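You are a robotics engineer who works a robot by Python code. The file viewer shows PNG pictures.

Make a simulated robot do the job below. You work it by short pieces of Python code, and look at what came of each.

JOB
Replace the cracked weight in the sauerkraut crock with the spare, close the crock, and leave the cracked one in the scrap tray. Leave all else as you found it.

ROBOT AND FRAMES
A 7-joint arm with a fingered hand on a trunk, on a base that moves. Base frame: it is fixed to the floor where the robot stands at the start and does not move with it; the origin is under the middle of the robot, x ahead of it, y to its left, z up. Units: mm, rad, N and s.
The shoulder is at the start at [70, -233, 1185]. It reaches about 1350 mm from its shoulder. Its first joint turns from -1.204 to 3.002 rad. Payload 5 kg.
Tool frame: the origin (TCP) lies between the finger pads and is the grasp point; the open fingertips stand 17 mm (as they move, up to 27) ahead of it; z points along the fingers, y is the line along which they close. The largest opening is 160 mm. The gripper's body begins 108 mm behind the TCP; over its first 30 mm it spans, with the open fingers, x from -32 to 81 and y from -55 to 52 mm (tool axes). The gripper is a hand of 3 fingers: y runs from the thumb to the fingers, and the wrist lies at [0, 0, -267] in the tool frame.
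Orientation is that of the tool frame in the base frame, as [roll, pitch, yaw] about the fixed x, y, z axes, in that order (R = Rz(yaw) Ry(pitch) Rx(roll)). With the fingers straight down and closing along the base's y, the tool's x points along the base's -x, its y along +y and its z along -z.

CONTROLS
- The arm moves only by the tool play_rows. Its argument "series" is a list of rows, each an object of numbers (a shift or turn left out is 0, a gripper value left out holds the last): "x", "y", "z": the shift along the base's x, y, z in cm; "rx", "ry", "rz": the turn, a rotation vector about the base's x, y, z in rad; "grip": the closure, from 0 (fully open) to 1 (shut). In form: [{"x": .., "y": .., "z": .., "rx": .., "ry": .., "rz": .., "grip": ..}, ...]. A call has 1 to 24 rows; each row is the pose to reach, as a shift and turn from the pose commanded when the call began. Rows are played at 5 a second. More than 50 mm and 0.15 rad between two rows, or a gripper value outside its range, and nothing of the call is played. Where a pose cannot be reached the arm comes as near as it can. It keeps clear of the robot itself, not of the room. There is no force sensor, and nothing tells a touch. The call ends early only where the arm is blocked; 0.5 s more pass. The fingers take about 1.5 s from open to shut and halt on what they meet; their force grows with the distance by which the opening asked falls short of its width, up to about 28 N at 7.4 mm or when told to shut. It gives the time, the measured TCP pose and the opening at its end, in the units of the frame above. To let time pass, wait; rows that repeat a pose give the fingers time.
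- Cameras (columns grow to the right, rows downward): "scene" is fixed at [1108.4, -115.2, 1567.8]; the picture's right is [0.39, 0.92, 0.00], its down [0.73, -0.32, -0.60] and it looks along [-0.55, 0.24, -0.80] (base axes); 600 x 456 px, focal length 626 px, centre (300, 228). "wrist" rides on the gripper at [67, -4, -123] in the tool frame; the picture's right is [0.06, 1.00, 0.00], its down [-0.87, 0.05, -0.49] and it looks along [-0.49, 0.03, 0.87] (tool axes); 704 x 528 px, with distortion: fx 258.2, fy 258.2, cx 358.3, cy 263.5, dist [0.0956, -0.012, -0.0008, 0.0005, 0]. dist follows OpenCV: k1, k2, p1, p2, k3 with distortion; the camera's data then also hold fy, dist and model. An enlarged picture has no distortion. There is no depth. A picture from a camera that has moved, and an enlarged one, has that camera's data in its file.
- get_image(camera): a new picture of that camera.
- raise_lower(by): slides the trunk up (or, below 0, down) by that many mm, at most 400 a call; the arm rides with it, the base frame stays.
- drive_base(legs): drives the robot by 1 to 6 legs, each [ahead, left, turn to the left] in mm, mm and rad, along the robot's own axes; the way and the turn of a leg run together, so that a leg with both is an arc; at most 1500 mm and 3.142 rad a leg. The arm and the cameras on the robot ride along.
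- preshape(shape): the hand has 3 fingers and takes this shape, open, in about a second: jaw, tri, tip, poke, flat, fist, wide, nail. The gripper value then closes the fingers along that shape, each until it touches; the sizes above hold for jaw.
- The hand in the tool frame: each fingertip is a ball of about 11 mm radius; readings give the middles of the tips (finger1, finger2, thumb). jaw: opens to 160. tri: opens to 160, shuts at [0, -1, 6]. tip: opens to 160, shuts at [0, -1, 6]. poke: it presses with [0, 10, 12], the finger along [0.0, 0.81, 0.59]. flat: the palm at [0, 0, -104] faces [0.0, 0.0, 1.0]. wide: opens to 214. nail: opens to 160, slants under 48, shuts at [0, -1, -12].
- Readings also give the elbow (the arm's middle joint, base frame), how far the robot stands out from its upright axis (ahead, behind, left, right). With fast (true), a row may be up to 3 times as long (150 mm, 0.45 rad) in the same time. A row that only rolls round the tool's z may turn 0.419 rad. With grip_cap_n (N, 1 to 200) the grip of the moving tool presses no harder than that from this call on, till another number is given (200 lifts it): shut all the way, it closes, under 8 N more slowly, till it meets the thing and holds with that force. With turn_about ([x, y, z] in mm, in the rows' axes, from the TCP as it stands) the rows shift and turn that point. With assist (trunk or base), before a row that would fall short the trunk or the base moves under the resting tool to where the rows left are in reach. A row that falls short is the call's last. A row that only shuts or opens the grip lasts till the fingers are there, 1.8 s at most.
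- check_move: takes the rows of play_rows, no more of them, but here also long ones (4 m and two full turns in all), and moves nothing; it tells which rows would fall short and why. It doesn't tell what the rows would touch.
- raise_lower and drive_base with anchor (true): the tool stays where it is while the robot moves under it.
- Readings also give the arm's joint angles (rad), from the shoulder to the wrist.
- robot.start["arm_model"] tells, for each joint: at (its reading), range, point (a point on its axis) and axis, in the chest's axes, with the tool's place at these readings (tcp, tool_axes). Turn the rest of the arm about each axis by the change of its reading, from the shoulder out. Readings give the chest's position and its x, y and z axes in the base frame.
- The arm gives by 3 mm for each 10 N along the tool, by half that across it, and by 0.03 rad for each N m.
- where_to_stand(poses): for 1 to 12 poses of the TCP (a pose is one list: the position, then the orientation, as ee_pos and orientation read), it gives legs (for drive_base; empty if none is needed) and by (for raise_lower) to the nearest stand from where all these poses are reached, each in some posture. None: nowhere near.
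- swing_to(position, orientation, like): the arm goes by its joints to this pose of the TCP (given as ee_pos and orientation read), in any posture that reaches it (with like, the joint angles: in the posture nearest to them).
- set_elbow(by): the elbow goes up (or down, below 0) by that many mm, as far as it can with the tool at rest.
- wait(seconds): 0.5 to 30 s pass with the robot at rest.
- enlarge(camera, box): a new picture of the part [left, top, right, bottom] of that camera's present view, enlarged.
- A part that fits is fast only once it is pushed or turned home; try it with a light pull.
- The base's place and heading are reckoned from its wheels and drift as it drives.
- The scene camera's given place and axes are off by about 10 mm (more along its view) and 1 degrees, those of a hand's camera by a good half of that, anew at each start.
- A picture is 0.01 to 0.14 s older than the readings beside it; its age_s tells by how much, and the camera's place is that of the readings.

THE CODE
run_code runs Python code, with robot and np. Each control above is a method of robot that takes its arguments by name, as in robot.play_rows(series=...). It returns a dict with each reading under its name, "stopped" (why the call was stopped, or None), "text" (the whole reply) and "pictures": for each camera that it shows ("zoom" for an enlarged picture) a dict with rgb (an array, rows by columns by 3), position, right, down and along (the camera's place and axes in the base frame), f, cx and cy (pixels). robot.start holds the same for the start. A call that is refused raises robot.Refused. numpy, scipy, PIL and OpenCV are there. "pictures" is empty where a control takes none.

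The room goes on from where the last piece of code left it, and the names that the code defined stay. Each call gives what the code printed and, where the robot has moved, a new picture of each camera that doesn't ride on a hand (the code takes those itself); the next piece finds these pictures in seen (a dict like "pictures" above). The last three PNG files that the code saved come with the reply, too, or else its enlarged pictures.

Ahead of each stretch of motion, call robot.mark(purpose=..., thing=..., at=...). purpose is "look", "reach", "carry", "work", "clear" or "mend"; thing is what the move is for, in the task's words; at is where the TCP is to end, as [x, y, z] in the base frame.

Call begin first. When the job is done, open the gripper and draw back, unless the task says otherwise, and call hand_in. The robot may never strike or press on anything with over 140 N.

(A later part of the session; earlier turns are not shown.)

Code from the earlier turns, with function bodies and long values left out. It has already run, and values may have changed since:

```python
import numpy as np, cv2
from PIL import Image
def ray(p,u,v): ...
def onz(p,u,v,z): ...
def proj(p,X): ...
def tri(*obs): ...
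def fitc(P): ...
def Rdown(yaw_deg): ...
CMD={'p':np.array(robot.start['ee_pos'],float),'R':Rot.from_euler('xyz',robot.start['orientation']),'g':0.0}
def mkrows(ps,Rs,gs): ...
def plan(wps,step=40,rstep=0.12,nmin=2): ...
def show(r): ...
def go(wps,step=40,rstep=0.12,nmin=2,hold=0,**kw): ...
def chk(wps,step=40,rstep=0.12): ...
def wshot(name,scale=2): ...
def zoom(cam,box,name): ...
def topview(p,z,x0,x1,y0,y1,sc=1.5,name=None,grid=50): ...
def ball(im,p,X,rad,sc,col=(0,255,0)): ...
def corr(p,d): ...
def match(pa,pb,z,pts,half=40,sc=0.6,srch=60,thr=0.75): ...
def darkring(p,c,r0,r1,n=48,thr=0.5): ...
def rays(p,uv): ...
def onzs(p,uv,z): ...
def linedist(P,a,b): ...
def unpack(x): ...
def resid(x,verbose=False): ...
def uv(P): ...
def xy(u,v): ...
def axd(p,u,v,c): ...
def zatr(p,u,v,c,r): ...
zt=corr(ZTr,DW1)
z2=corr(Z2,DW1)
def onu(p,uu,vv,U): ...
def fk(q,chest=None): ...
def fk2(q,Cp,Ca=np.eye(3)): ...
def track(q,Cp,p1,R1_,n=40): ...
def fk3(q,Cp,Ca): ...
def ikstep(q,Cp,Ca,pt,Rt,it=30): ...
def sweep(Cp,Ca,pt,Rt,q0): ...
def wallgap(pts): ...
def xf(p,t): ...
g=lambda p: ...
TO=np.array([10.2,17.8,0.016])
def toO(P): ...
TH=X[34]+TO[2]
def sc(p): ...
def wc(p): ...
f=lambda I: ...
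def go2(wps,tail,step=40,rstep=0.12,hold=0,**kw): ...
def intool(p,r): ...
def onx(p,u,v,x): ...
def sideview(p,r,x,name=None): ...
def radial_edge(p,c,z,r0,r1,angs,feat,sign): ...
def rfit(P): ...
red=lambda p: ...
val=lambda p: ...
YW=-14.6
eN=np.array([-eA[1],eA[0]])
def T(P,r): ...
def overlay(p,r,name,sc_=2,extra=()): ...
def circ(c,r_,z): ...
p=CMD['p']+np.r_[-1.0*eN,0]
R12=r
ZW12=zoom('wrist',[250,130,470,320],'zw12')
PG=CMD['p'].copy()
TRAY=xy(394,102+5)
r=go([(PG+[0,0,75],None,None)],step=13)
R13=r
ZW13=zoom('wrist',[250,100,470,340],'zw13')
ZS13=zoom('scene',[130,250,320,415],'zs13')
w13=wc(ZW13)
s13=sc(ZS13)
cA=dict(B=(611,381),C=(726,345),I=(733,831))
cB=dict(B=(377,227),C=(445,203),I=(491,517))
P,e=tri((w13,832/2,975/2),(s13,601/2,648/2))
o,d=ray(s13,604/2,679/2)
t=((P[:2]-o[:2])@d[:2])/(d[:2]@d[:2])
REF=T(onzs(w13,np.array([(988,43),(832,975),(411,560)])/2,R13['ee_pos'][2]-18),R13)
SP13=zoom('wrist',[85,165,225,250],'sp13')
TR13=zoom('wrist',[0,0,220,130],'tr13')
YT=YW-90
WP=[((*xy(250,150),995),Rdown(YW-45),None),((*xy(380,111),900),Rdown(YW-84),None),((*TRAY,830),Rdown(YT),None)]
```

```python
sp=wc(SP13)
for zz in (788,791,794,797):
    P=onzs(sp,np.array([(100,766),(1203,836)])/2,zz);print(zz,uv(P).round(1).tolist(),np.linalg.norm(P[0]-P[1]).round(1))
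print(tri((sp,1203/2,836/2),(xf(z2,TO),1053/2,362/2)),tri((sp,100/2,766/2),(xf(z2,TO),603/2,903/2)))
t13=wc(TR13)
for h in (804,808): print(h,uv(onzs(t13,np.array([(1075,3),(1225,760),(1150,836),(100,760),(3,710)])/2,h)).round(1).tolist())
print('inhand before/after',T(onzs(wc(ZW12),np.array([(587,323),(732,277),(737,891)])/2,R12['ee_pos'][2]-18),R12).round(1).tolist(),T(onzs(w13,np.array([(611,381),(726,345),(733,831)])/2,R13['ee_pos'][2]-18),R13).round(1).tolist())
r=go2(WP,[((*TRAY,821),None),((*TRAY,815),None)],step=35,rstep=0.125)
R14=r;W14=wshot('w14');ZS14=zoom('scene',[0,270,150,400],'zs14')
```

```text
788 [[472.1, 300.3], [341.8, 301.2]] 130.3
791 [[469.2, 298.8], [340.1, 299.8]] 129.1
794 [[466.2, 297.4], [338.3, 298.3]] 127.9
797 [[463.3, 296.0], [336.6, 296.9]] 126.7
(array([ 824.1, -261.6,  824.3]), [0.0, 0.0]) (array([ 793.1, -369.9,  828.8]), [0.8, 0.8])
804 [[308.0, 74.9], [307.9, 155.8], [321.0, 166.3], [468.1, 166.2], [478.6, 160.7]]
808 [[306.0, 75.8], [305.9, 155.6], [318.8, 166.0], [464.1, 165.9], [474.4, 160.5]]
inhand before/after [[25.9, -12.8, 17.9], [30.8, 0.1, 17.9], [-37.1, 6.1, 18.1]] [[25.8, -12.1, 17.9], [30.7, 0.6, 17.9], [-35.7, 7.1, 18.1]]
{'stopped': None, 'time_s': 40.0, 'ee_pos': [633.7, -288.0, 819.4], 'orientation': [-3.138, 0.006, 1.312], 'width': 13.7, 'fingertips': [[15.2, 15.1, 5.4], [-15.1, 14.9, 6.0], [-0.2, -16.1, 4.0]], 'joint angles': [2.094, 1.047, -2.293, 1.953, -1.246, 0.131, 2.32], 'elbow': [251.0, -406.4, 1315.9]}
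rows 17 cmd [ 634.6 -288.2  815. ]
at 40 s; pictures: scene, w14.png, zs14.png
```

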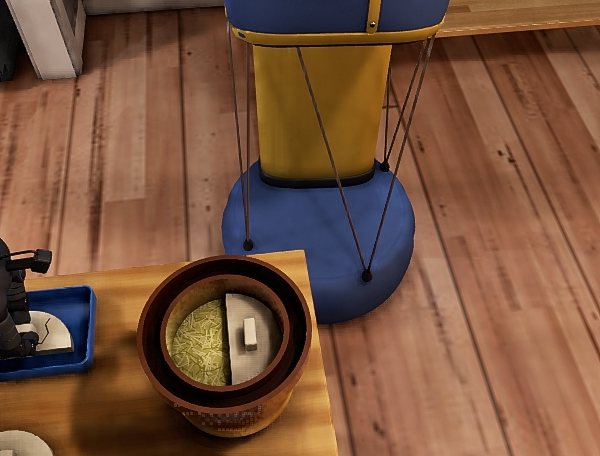

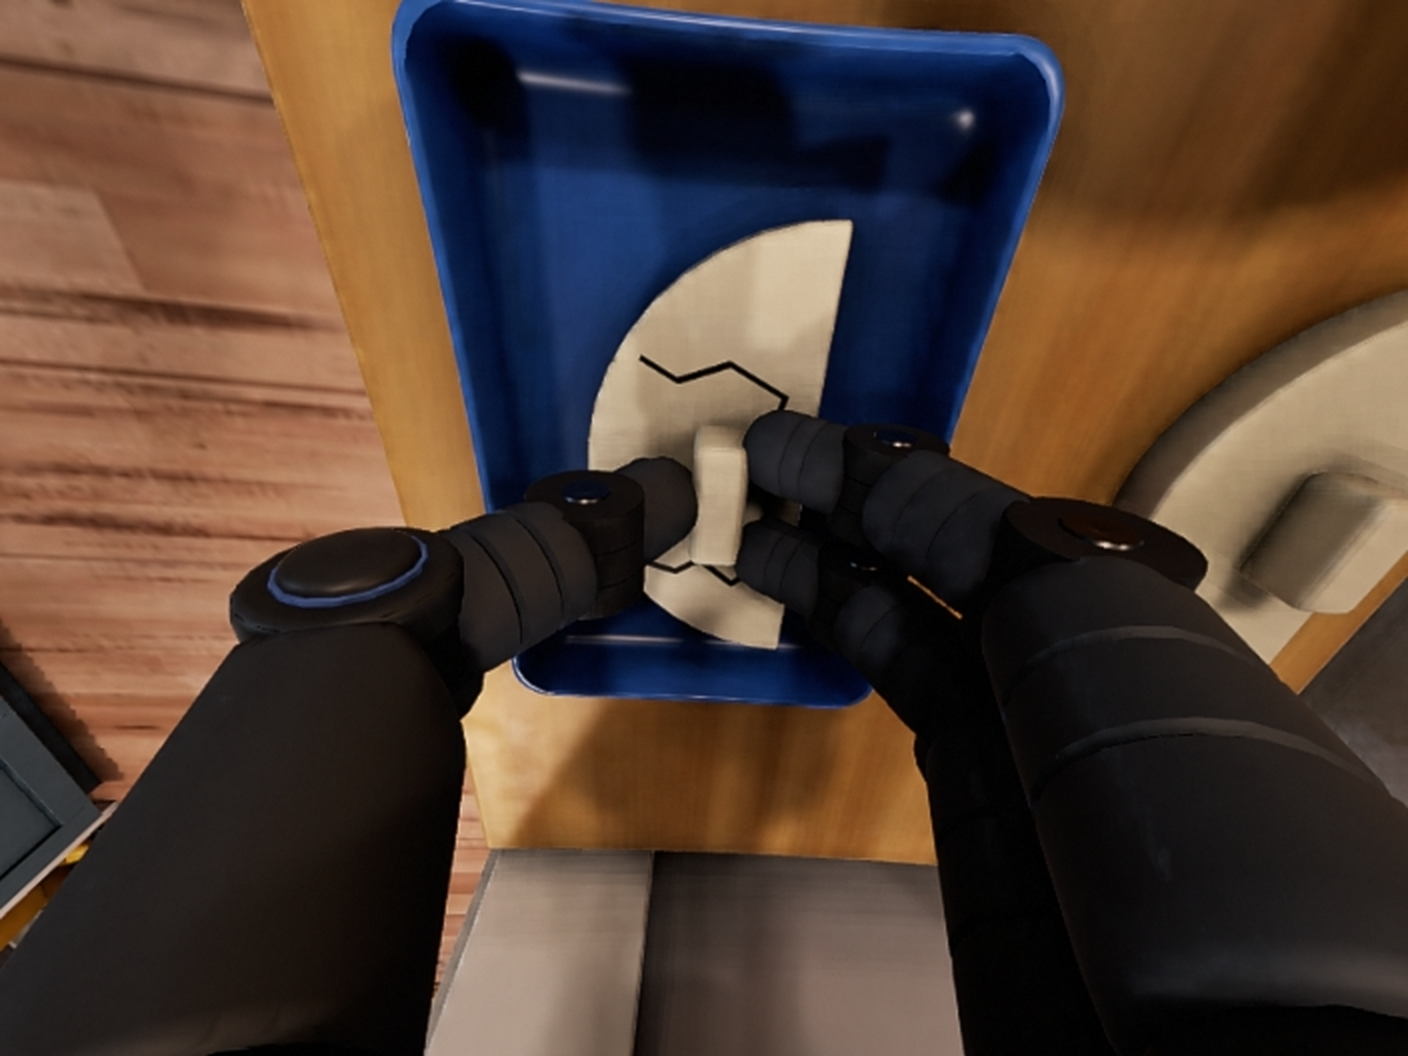

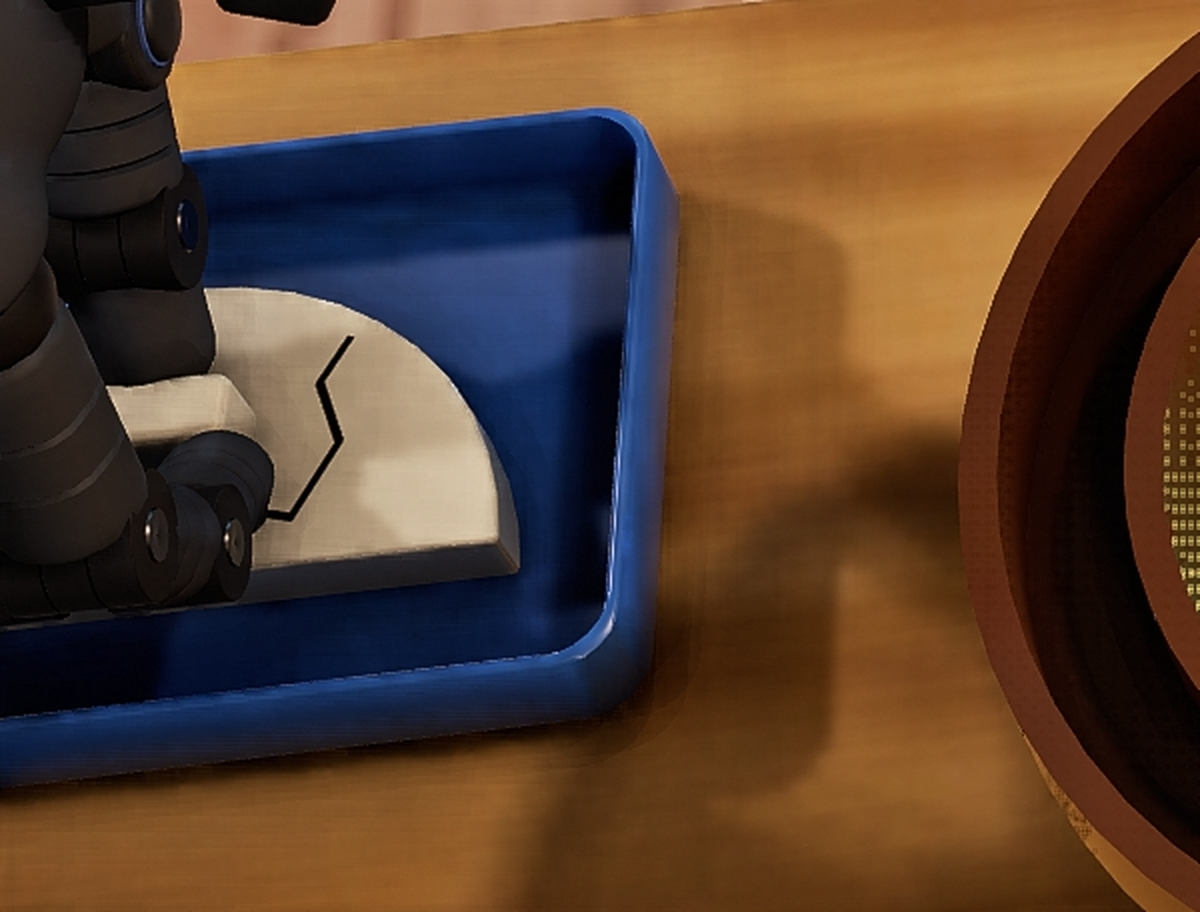

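```python
w14=wc(W14);s14=sc(ZS14)
for zz in (774,778,782,786,790):
    print(zz,'near edge v: W14',uv(onzs(w14,np.array([(243,2),(320,252),(398,497),(489,847)])/2,zz))[:,1],'scene',uv(onzs(s14,np.array([(180,63),(770,2)])/2,zz))[:,1],'W1',uv(onzs(xf(zt,TO),[(215,1),(190,66)],zz))[:,1],
      'end u: W14',uv(onzs(w14,np.array([(500,849),(930,866)])/2,zz))[:,0],'W1',uv(onzs(xf(zt,TO),np.array([(335,733),(650,862)])/2,zz))[:,0],
      'far v: W14',uv(onzs(w14,np.array([(1303,694),(1405,583)])/2,zz))[:,1],'W13',uv(onzs(sp,np.array([(3,995),(950,1048)])/2,zz))[:,1])
for a,b in [((641,356),(351,337)),((678,380),(320,385)),((731,364),(340,440)),((852,220),(500,540))]:
    P,e=tri((w14,*np.array(a)/2),(s14,*np.array(b)/2));print(P,T(P,R14),e)
print('elbow',uv(R14['elbow']),R14['text'])
ZW14=zoom('wrist',[250,100,470,340],'zw14');SP14=zoom('wrist',[530,130,704,360],'sp14');ZS14b=zoom('scene',[130,250,320,415],'zs14b')
```

```text
774 near edge v: W14 [-2.  -3.  -2.1 -0.4] scene [-1.9 -1.3] W1 [-0.7 -0.5] end u: W14 [632.6 632.2] W1 [628.  627.1] far v: W14 [346.7 346.4] W13 [340.9 341.1]
778 near edge v: W14 [ 0.5 -0.4  0.5  2.1] scene [0.8 1.4] W1 [0.6 0.9] end u: W14 [625.2 624.8] W1 [622.9 621.9] far v: W14 [340.7 340.4] W13 [338.6 338.8]
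782 near edge v: W14 [3.1 2.1 3.  4.6] scene [3.4 4. ] W1 [1.9 2.2] end u: W14 [617.8 617.5] W1 [617.7 616.7] far v: W14 [334.7 334.4] W13 [336.3 336.5]
786 near edge v: W14 [5.6 4.7 5.6 7.1] scene [6.1 6.6] W1 [3.2 3.5] end u: W14 [610.4 610.1] W1 [612.5 611.6] far v: W14 [328.6 328.4] W13 [333.9 334.2]
790 near edge v: W14 [8.2 7.3 8.1 9.6] scene [8.7 9.3] W1 [4.5 4.8] end u: W14 [603.1 602.7] W1 [607.3 606.4] far v: W14 [322.6 322.4] W13 [331.6 331.9]
[ 620.6 -252.5  802.2] [[ 31.1 -21.7  17.1]] [0.7, 0.7]
[ 628.2 -260.1  800.9] [[ 25.7 -12.4  18.4]] [0.6, 0.6]
[ 642.4 -258.2  802.4] [[31.1  0.9 16.8]] [0.5, 0.5]
[ 673.8 -234.   800.8] [[62.6 25.  18.1]] [0.5, 0.5]
elbow [[ 604.8 -234.5]] time_s: 40.0
ee_pos: [633.7, -288.0, 819.4]
orientation: [-3.138, 0.006, 1.312]
width: 13.7
shape: jaw
fingertips: [[15.2, 15.1, 5.4], [-15.1, 14.9, 6.0], [-0.2, -16.1, 4.0]]
joint angles: [2.094, 1.047, -2.293, 1.953, -1.246, 0.131, 2.32]
elbow: [251.0, -406.4, 1315.9]
joints allow a turn about the tool's z of: [0.698, -5.236]
trunk travel left (down, up): [-575.0, 365.0]
robot x, y, heading: [160.4, 374.5, -0.342]
stands out: [739.0, 280.0, 280.0, 811.0]
chest position: [161.2, 367.8, 1184.3]
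chest axes: [[0.9412, -0.3379, -0.003], [0.3379, 0.9412, 0.005], [0.0011, -0.0057, 1.0]]
at 40 s; pictures: zw14.png, sp14.png, zs14b.png
```

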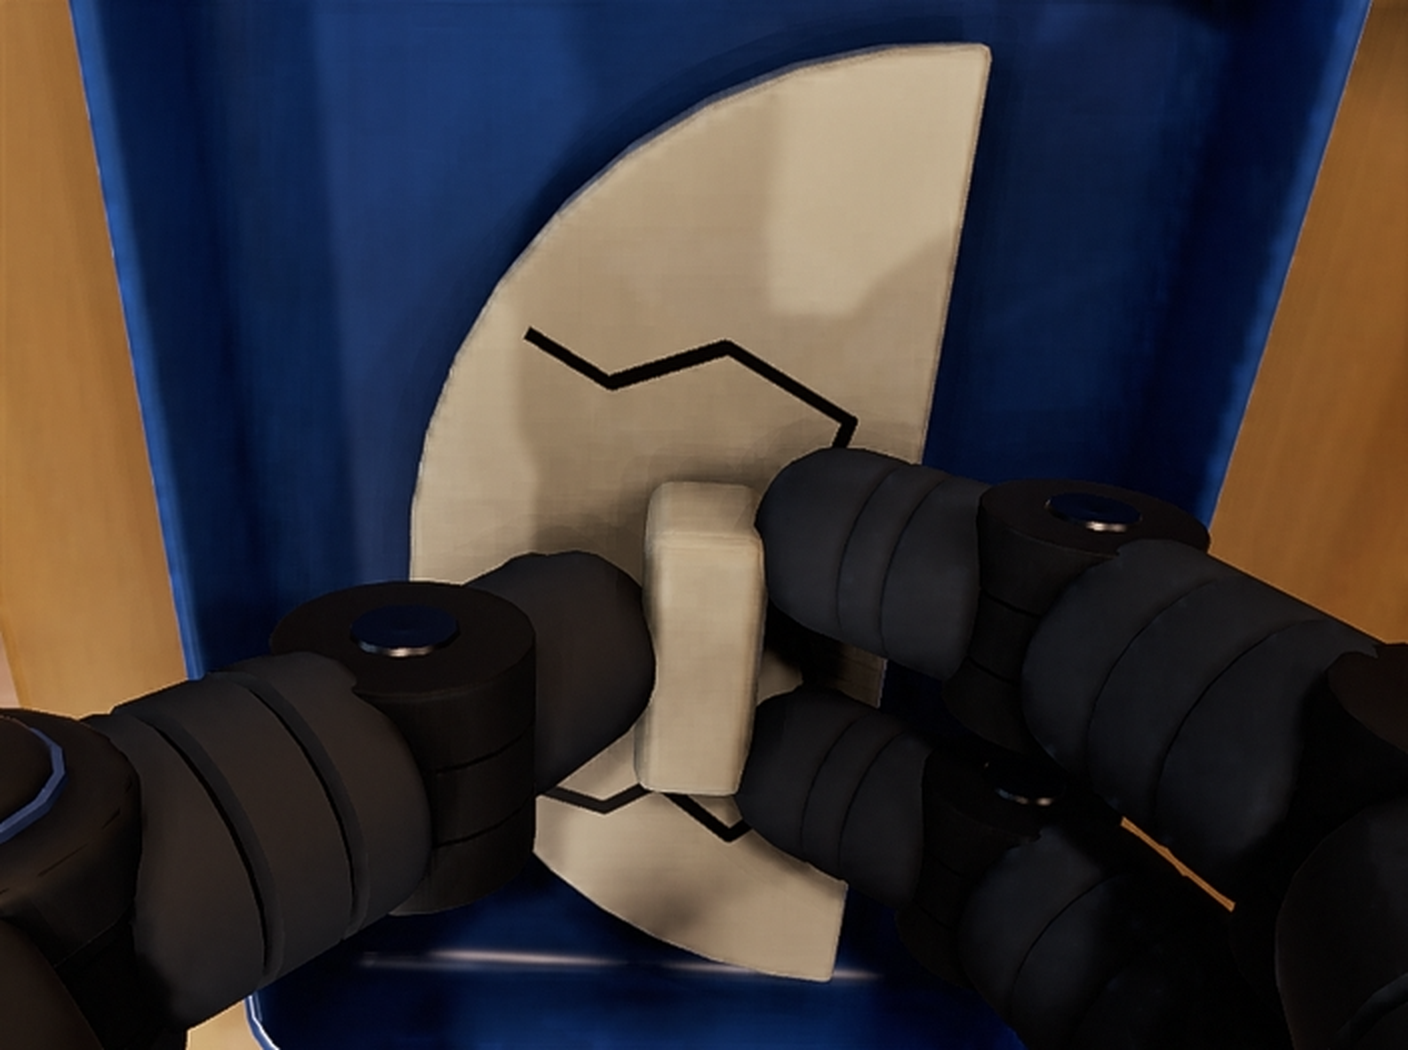

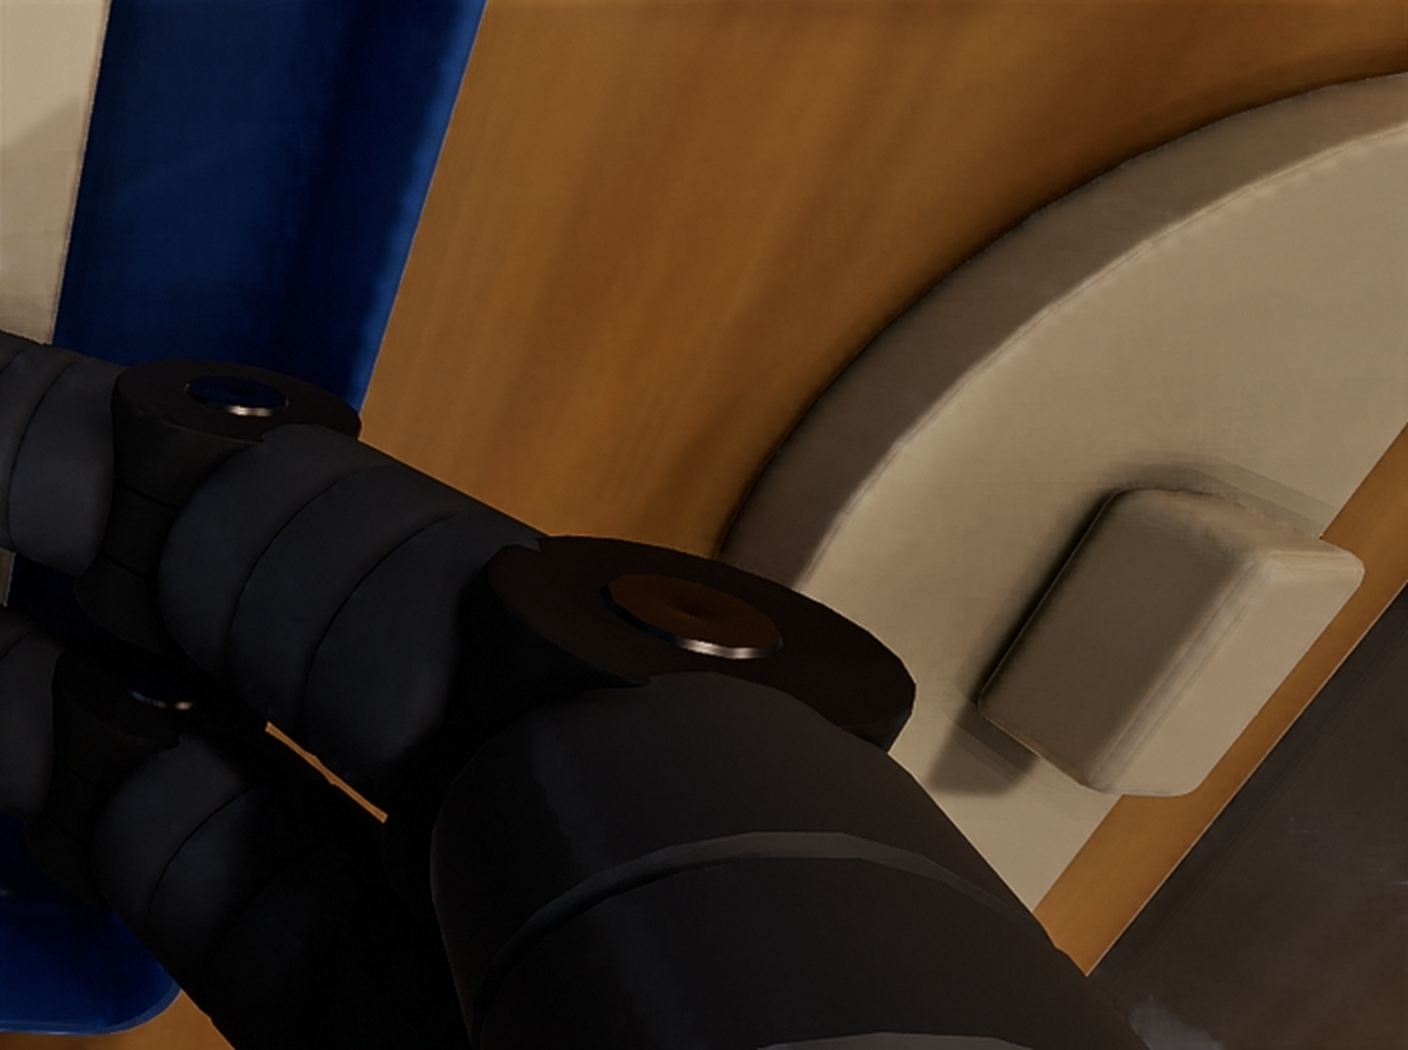

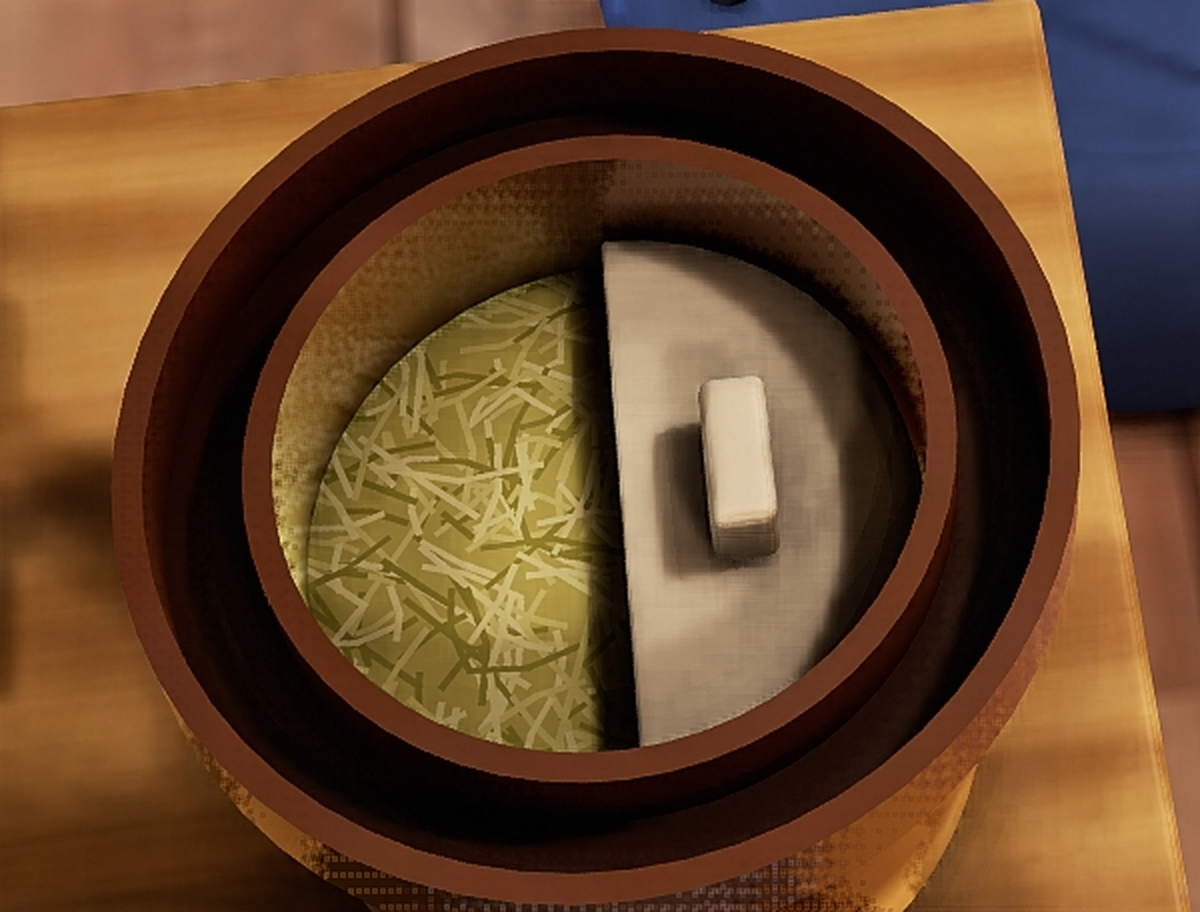

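```python
p14=wc(SP14);Q=[]
for a,b in [((1258,558),(610,614)),((1357,560),(632,717)),((1100,788),(303,603)),((1188,789),(342,703))]:
    P,e=tri((p14,*np.array(a)/2),(sp,*np.array(b)/2));Q.append(P);print(P,uv(P),e)
Q=np.array(Q);HS=Q.mean(0);print(HS,uv(HS))
E=onzs(p14,np.array([(1405,425),(1035,913)])/2,796);print('edge',uv(E),np.degrees(np.arctan2(*(E[1]-E[0])[1::-1])))
E=onzs(sp,np.array([(1203,836),(100,766)])/2,796);print('edge',uv(E),np.degrees(np.arctan2(*(E[1]-E[0])[1::-1])),np.degrees(TH)-90)
YS=-105.0
robot.mark(purpose='clear',thing='cracked weight',at=[float(TRAY[0]),float(TRAY[1]),850])
r=go([(CMD['p'],None,0.82)],nmin=2)
R15=r;W15=wshot('w15')
```

```text
[ 791.3 -320.9  813.1] [[386.3 267. ]] [0.7, 0.7]
[ 802.3 -323.8  813.6] [[386.4 278.3]] [0.0, 0.0]
[ 783.7 -352.   813.9] [[418.3 267.4]] [0.7, 0.7]
[ 794.8 -354.7  813.7] [[418.1 278.9]] [0.5, 0.5]
[ 793.  -337.9  813.6] [[402.3 272.9]]
edge [[376.  296.7]
 [455.6 296.6]] -104.67180215601377
edge [[337.2 297.4]
 [464.3 296.4]] -104.96994640633731 -104.55353735592932
{'stopped': None, 'time_s': 41.7, 'ee_pos': [634.7, -287.6, 818.0], 'orientation': [-3.136, -0.002, 1.313], 'width': 32.3, 'fingertips': [[15.3, 27.0, 5.0], [-15.0, 26.3, 6.0], [-0.2, -25.6, 5.2]], 'joint angles': [2.091, 1.049, -2.293, 1.95, -1.243, 0.136, 2.314], 'elbow': [245.3, -408.0, 1314.0]}
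rows 3 cmd [ 634.6 -288.2  815. ]
at 42 s; pictures: scene, w15.png
```

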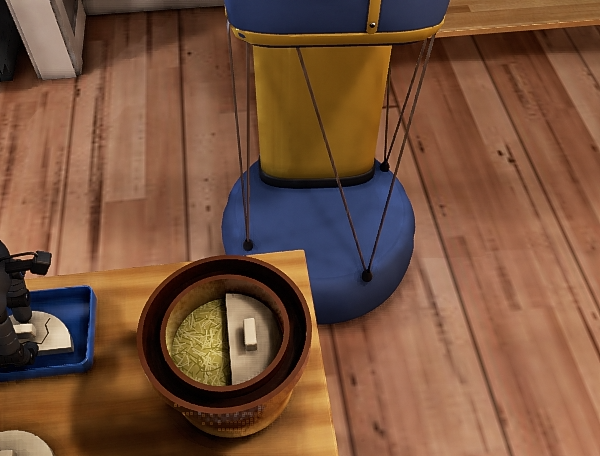

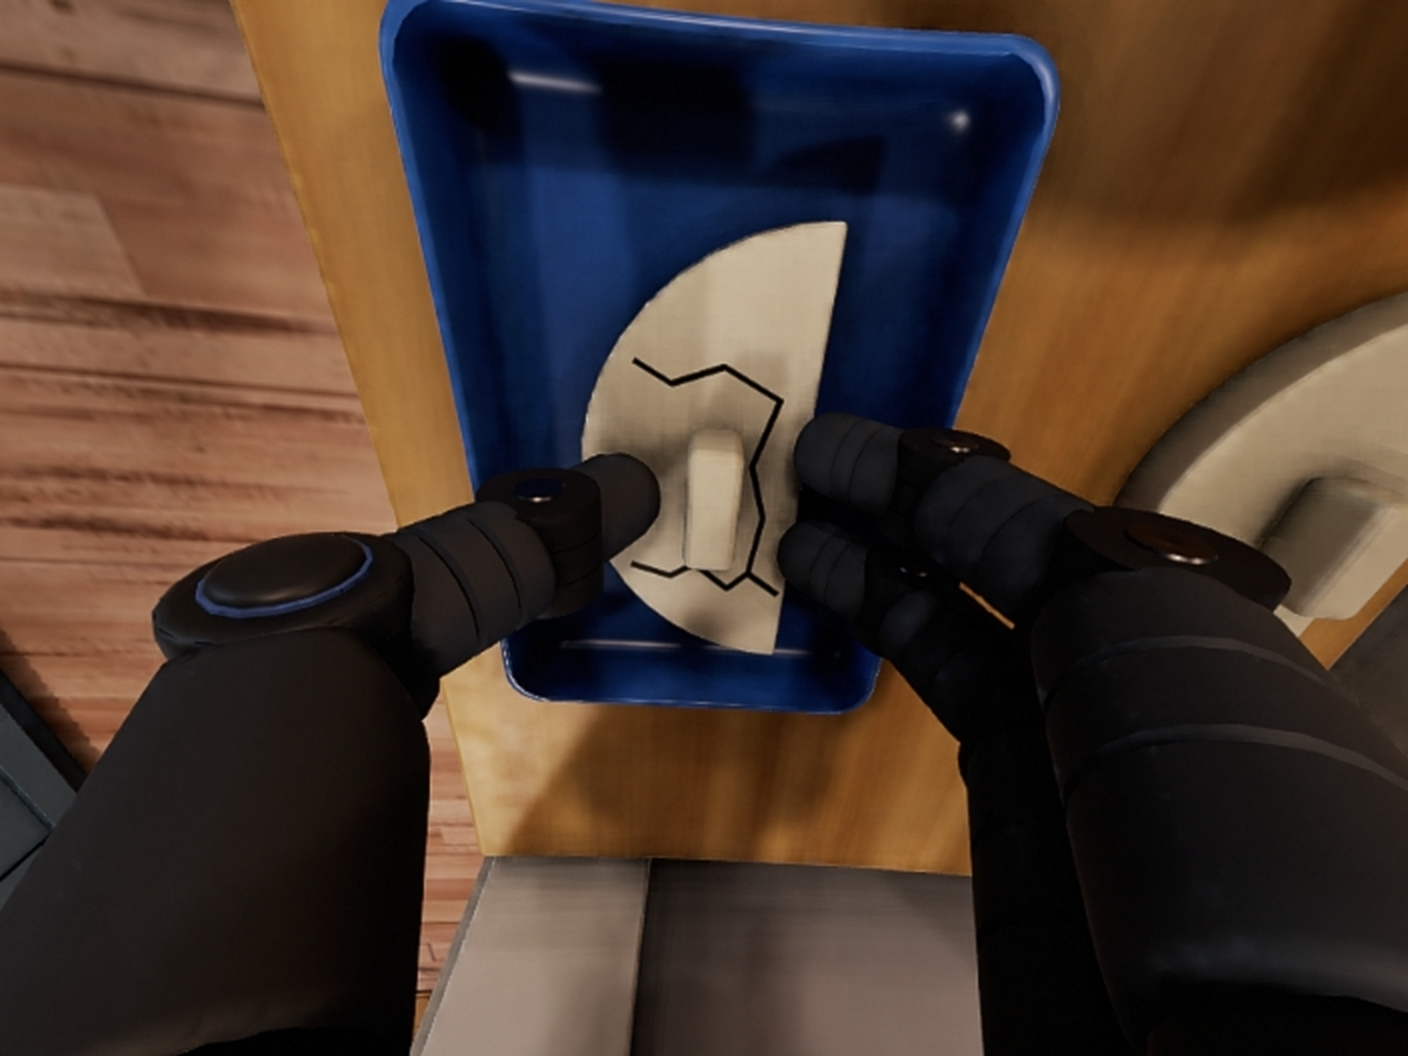

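```python
YS=-104.8
PS=xy(401.8,272.3)
robot.mark(purpose='reach',thing='spare weight',at=[float(PS[0]),float(PS[1]),814])
r=go([((*xy(394,112),843),None,None),((*xy(398,190),854),Rdown(YS),None),((*xy(401.5,265),845),None,None),((*PS,835),None,0.845)],step=25)
R16=r;W16=wshot('w16');ZW16=zoom('wrist',[250,100,470,340],'zw16');print(uv(r['elbow']))
```

```text
{'stopped': None, 'time_s': 44.1, 'ee_pos': [793.8, -336.6, 835.8], 'orientation': [-3.139, 0.001, 1.313], 'width': 24.1, 'fingertips': [[15.3, 22.3, 5.5], [-15.1, 21.3, 6.6], [0.0, -23.3, 4.0]], 'joint angles': [1.995, 0.799, -2.264, 1.531, -1.203, 0.3, 2.169], 'elbow': [382.6, -363.6, 1334.3]}
rows 9 cmd [ 792.6 -337.3  835. ]
[[ 530.3 -117.9]]
at 44 s; pictures: scene, w16.png, zw16.png
```

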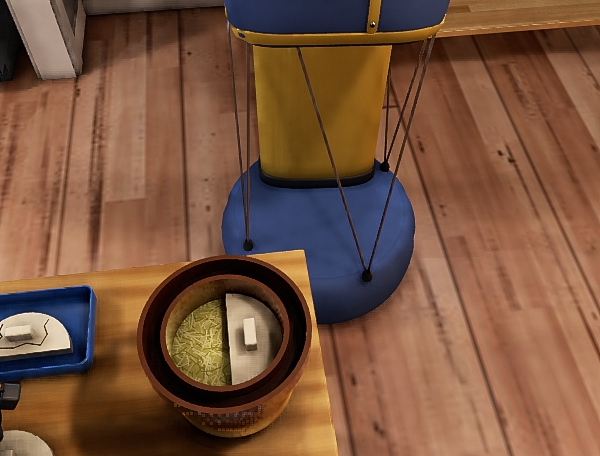

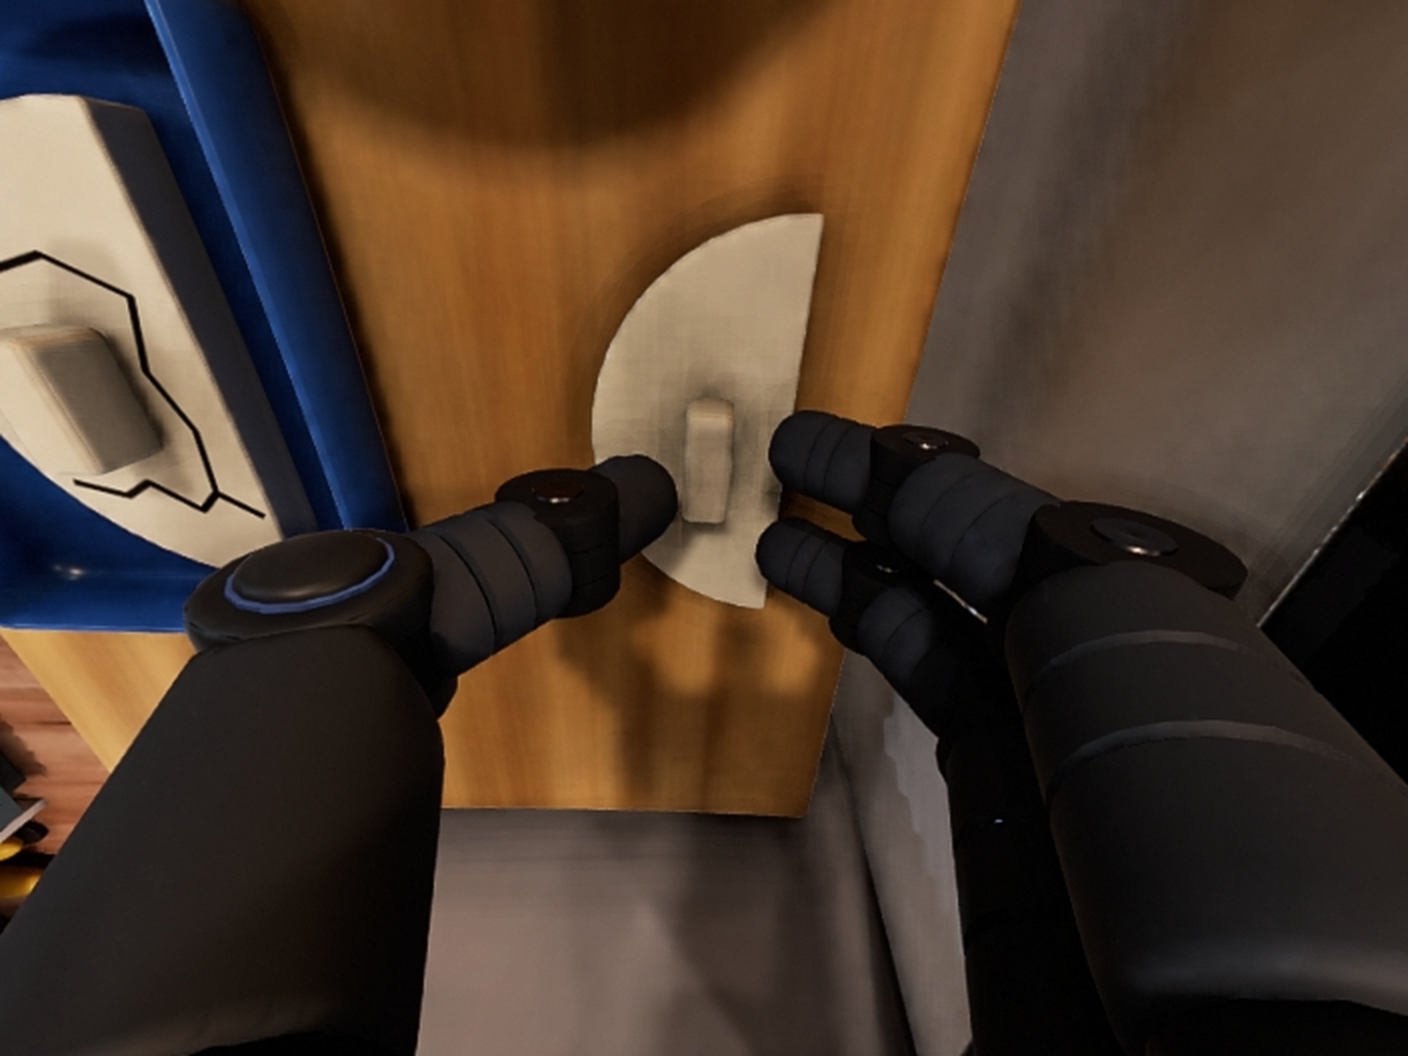

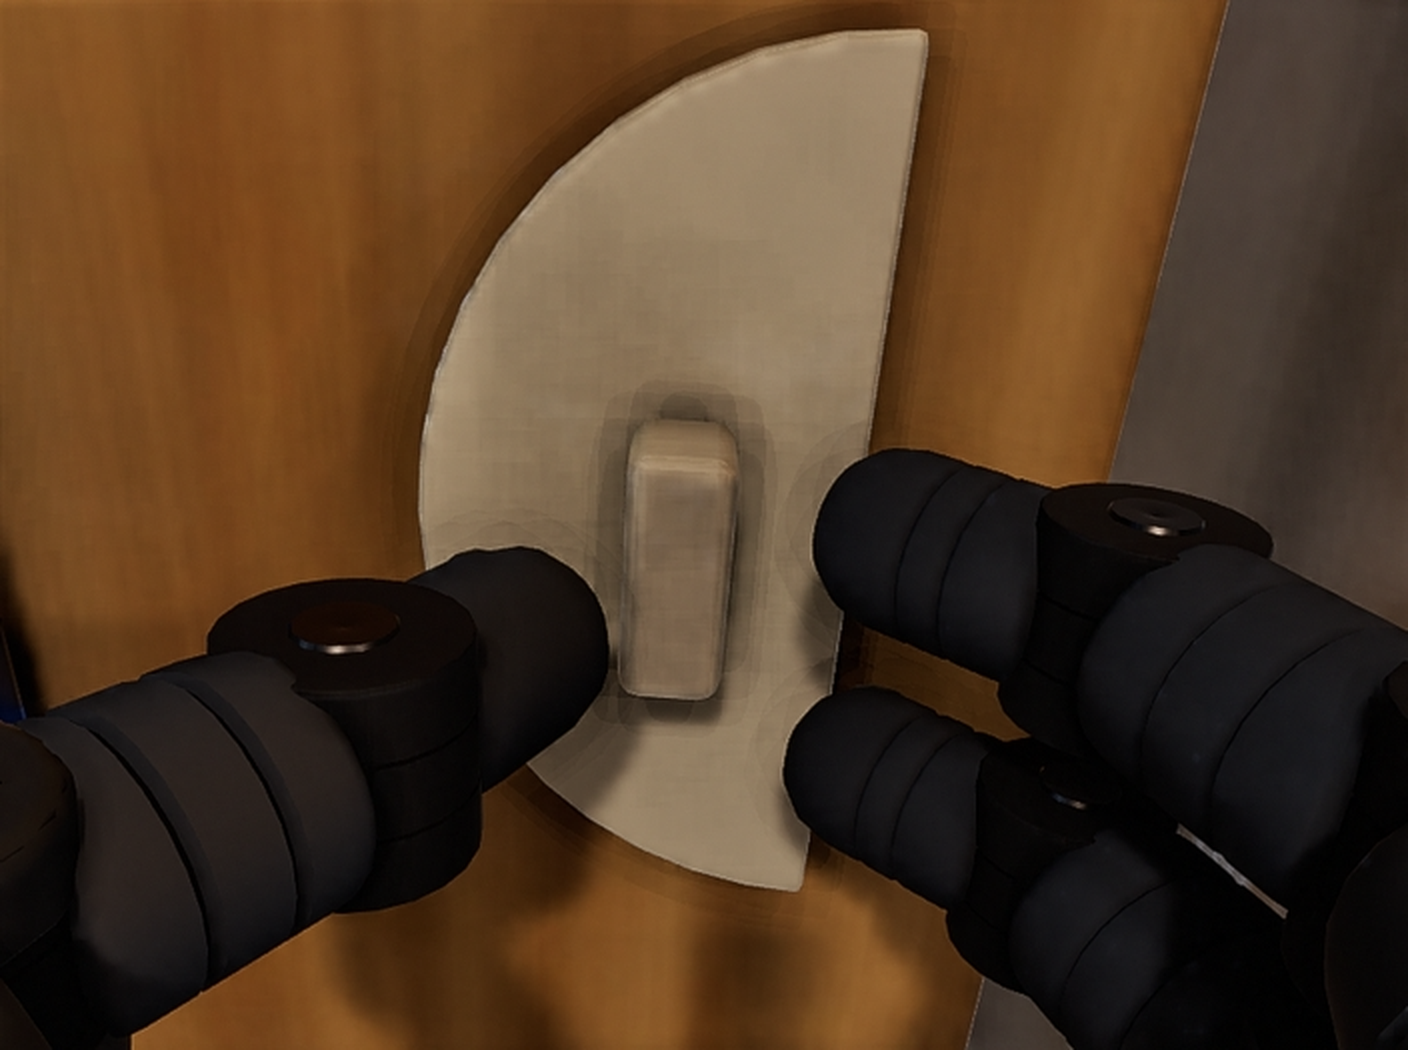

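```python
w16=wc(ZW16)
for zz in (794,796,798):
    P=T(onzs(w16,np.array([(927,31),(800,891),(419,490)])/2,zz),R16);print(zz,P.round(1).tolist(),np.linalg.norm(P[0]-P[1]).round(1))
print('handle',T(onzs(w16,np.array([(627,480),(619,680),(738,480),(720,683),(668,699)])/2,812.5),R16).round(1).tolist(),T(onzs(w16,np.array([(682,421)])/2,796),R16))
print(tri((w16,927/2,31/2),(sp,1203/2,836/2)),tri((w16,800/2,891/2),(sp,100/2,766/2)))
print(tri((w16,725/2,463/2),(p14,1357/2,560/2)),tri((w16,714/2,693/2),(p14,1188/2,789/2)))
q=wc(ZW14);print('cracked in tray',T(onzs(q,np.array([(990,45),(832,981),(411,560)])/2,R14['ee_pos'][2]-18),R14).round(1).tolist())
```

```text
794 [[63.7, 21.5, 41.7], [-65.8, 21.1, 41.8], [2.5, -41.5, 41.9]] 129.5
796 [[63.7, 21.2, 39.7], [-64.2, 20.8, 39.8], [3.2, -41.0, 39.9]] 127.9
798 [[63.6, 20.8, 37.7], [-62.6, 20.5, 37.8], [3.9, -40.6, 37.9]] 126.2
handle [[12.3, -11.2, 23.3], [-16.3, -11.1, 23.3], [13.3, 2.8, 23.3], [-15.8, 2.8, 23.3], [-18.9, -4.2, 23.3]] [[15.6 -4.6 39.8]]
(array([ 831.4, -280.2,  797.4]), [1.2, 1.2]) (array([ 798.3, -397.5,  802.9]), [0.9, 0.9])
(array([ 798.6, -321.1,  816.5]), [0.4, 0.4]) (array([ 791.6, -352. ,  816.6]), [0.2, 0.2])
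cracked in tray [[63.0, 24.7, 17.5], [-64.2, 25.0, 18.3], [2.4, -36.9, 18.1]]
at 44 s; pictures: none, as the robot has not moved
```

```python
Rt=CMD['R'];p=CMD['p']+Rt.apply([-0.2,-3.6,0])+[0,0,-19.5]
r=go([((p[0],p[1],p[2]+11),None,None),(p,None,None)],step=9)
R17=r
r=go([(p,None,1.0)],nmin=2,hold=1)
R18=r;W18=wshot('w18');ZW18=zoom('wrist',[250,100,470,340],'zw18')
```

```text
{'stopped': None, 'time_s': 45.4, 'ee_pos': [788.6, -336.8, 816.1], 'orientation': [-3.139, 0.001, 1.313], 'width': 24.1, 'fingertips': [[15.7, 23.2, 6.1], [-15.1, 21.3, 6.6], [0.0, -23.4, 4.9]], 'joint angles': [1.943, 0.822, -2.21, 1.536, -1.22, 0.257, 2.162], 'elbow': [380.1, -367.3, 1314.3]}
rows 4 cmd [ 789.1 -336.5  815.5]
{'stopped': None, 'time_s': 47.2, 'ee_pos': [788.8, -336.9, 816.0], 'orientation': [-3.139, 0.001, 1.313], 'width': 17.1, 'fingertips': [[15.3, 15.8, 4.4], [-15.5, 16.0, 4.7], [-0.1, -16.2, 1.9]], 'joint angles': [1.944, 0.822, -2.211, 1.536, -1.218, 0.257, 2.162], 'elbow': [380.1, -367.3, 1314.3]}
rows 4 cmd [ 789.1 -336.5  815.5]
at 47 s; pictures: scene, w18.png, zw18.png
```

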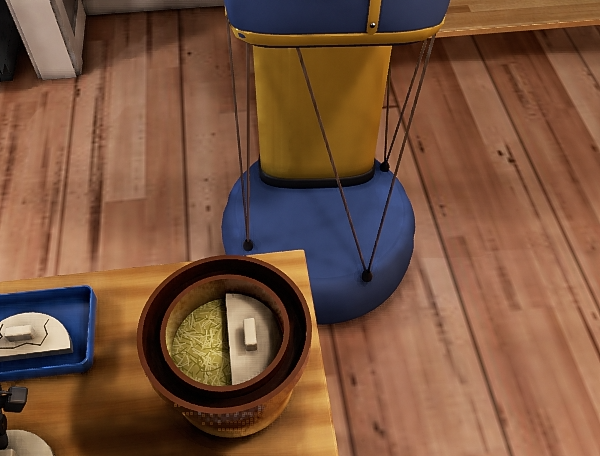

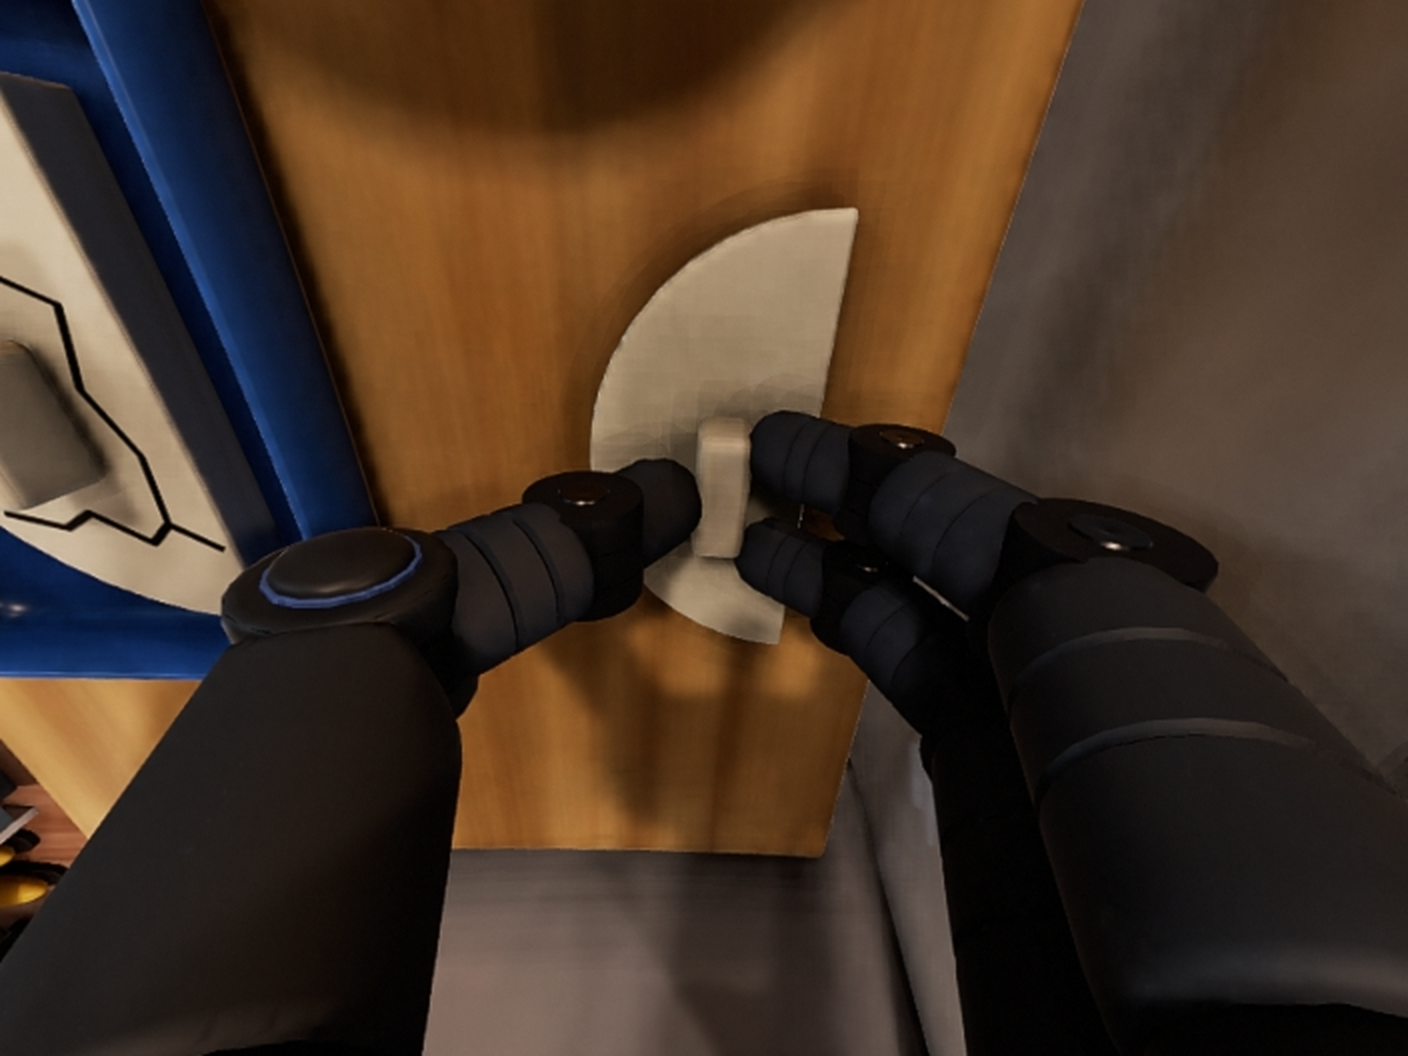

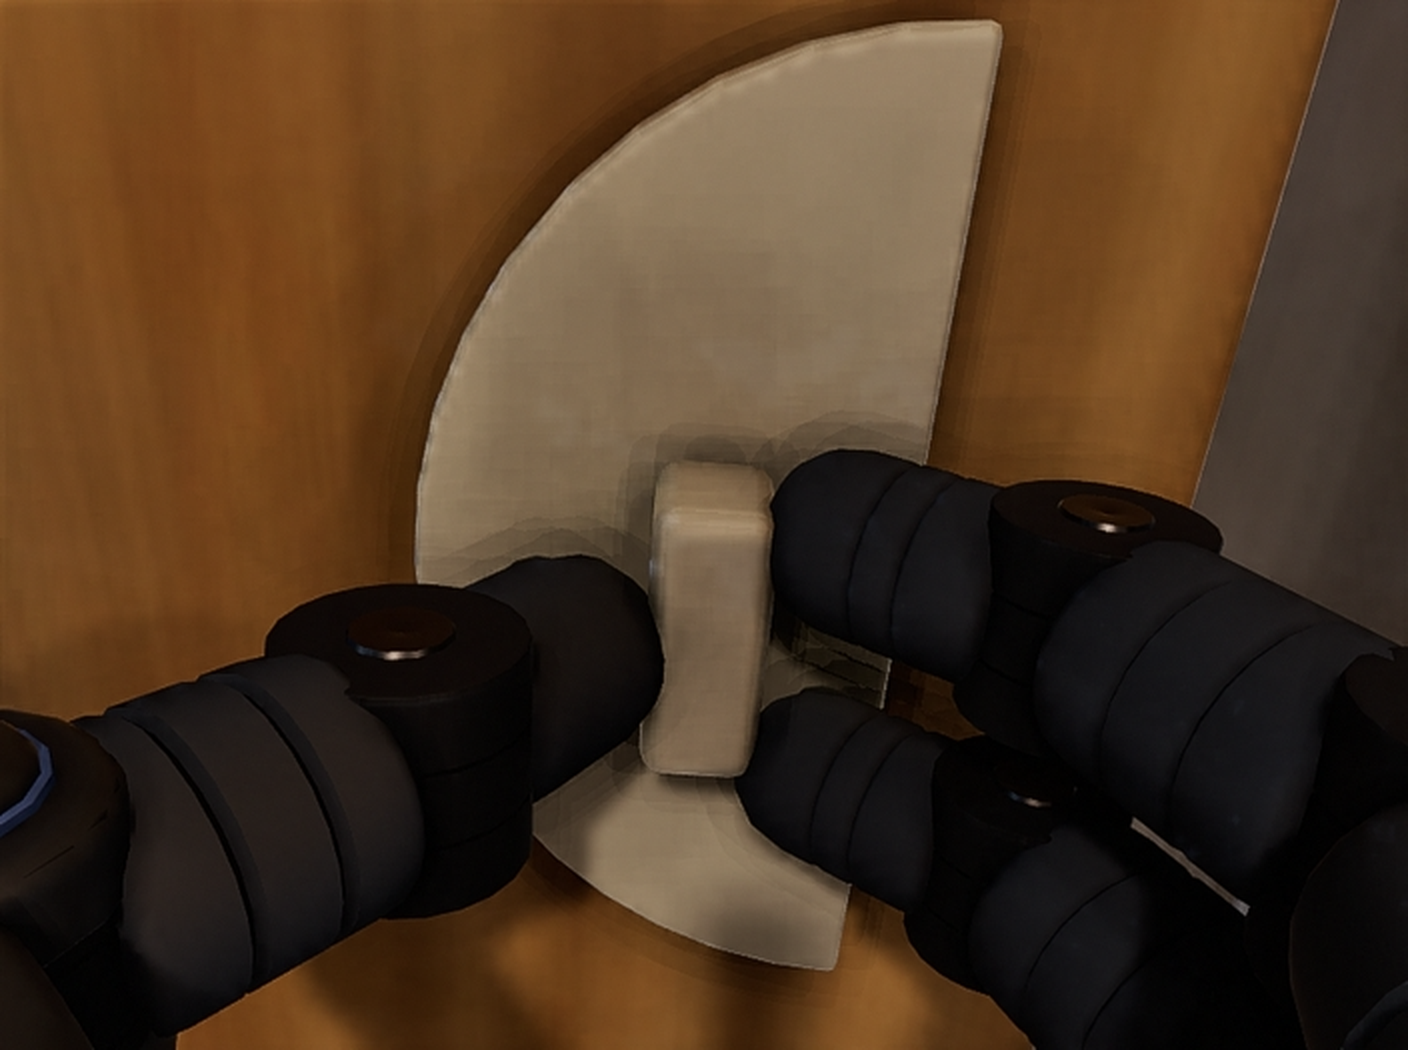

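```python
w18=wc(ZW18)
for d_ in (16,18,20):
    P=T(onzs(w18,np.array([(1001,24),(836,969),(415,540)])/2,R18['ee_pos'][2]-d_),R18);print(d_,P.round(1).tolist(),np.linalg.norm(P[0]-P[1]).round(1))
overlay(w18,R18,'o1')
a=ZW13['rgb'][200:450,100:620];b=ZW18['rgb'][200:450,100:620]
Image.fromarray((255*(np.vstack([a,b])/255.)**0.55).astype(np.uint8)).resize((1040,1000),Image.LANCZOS).save('g.png')
rr=robot.get_image(camera='wrist');print({k:v for k,v in rr.items() if k!='pictures'})
```

```text
16 [[63.9, 24.1, 15.9], [-59.4, 23.4, 16.0], [5.8, -36.4, 16.1]] 123.3
18 [[64.0, 24.5, 17.9], [-61.2, 23.8, 18.0], [5.0, -36.8, 18.1]] 125.1
20 [[64.0, 25.0, 19.9], [-63.0, 24.3, 20.0], [4.1, -37.3, 20.1]] 127.0
{'stopped': None, 'text': 'taken', 'taken': ''}
at 47 s; pictures: o1.png, g.png
```

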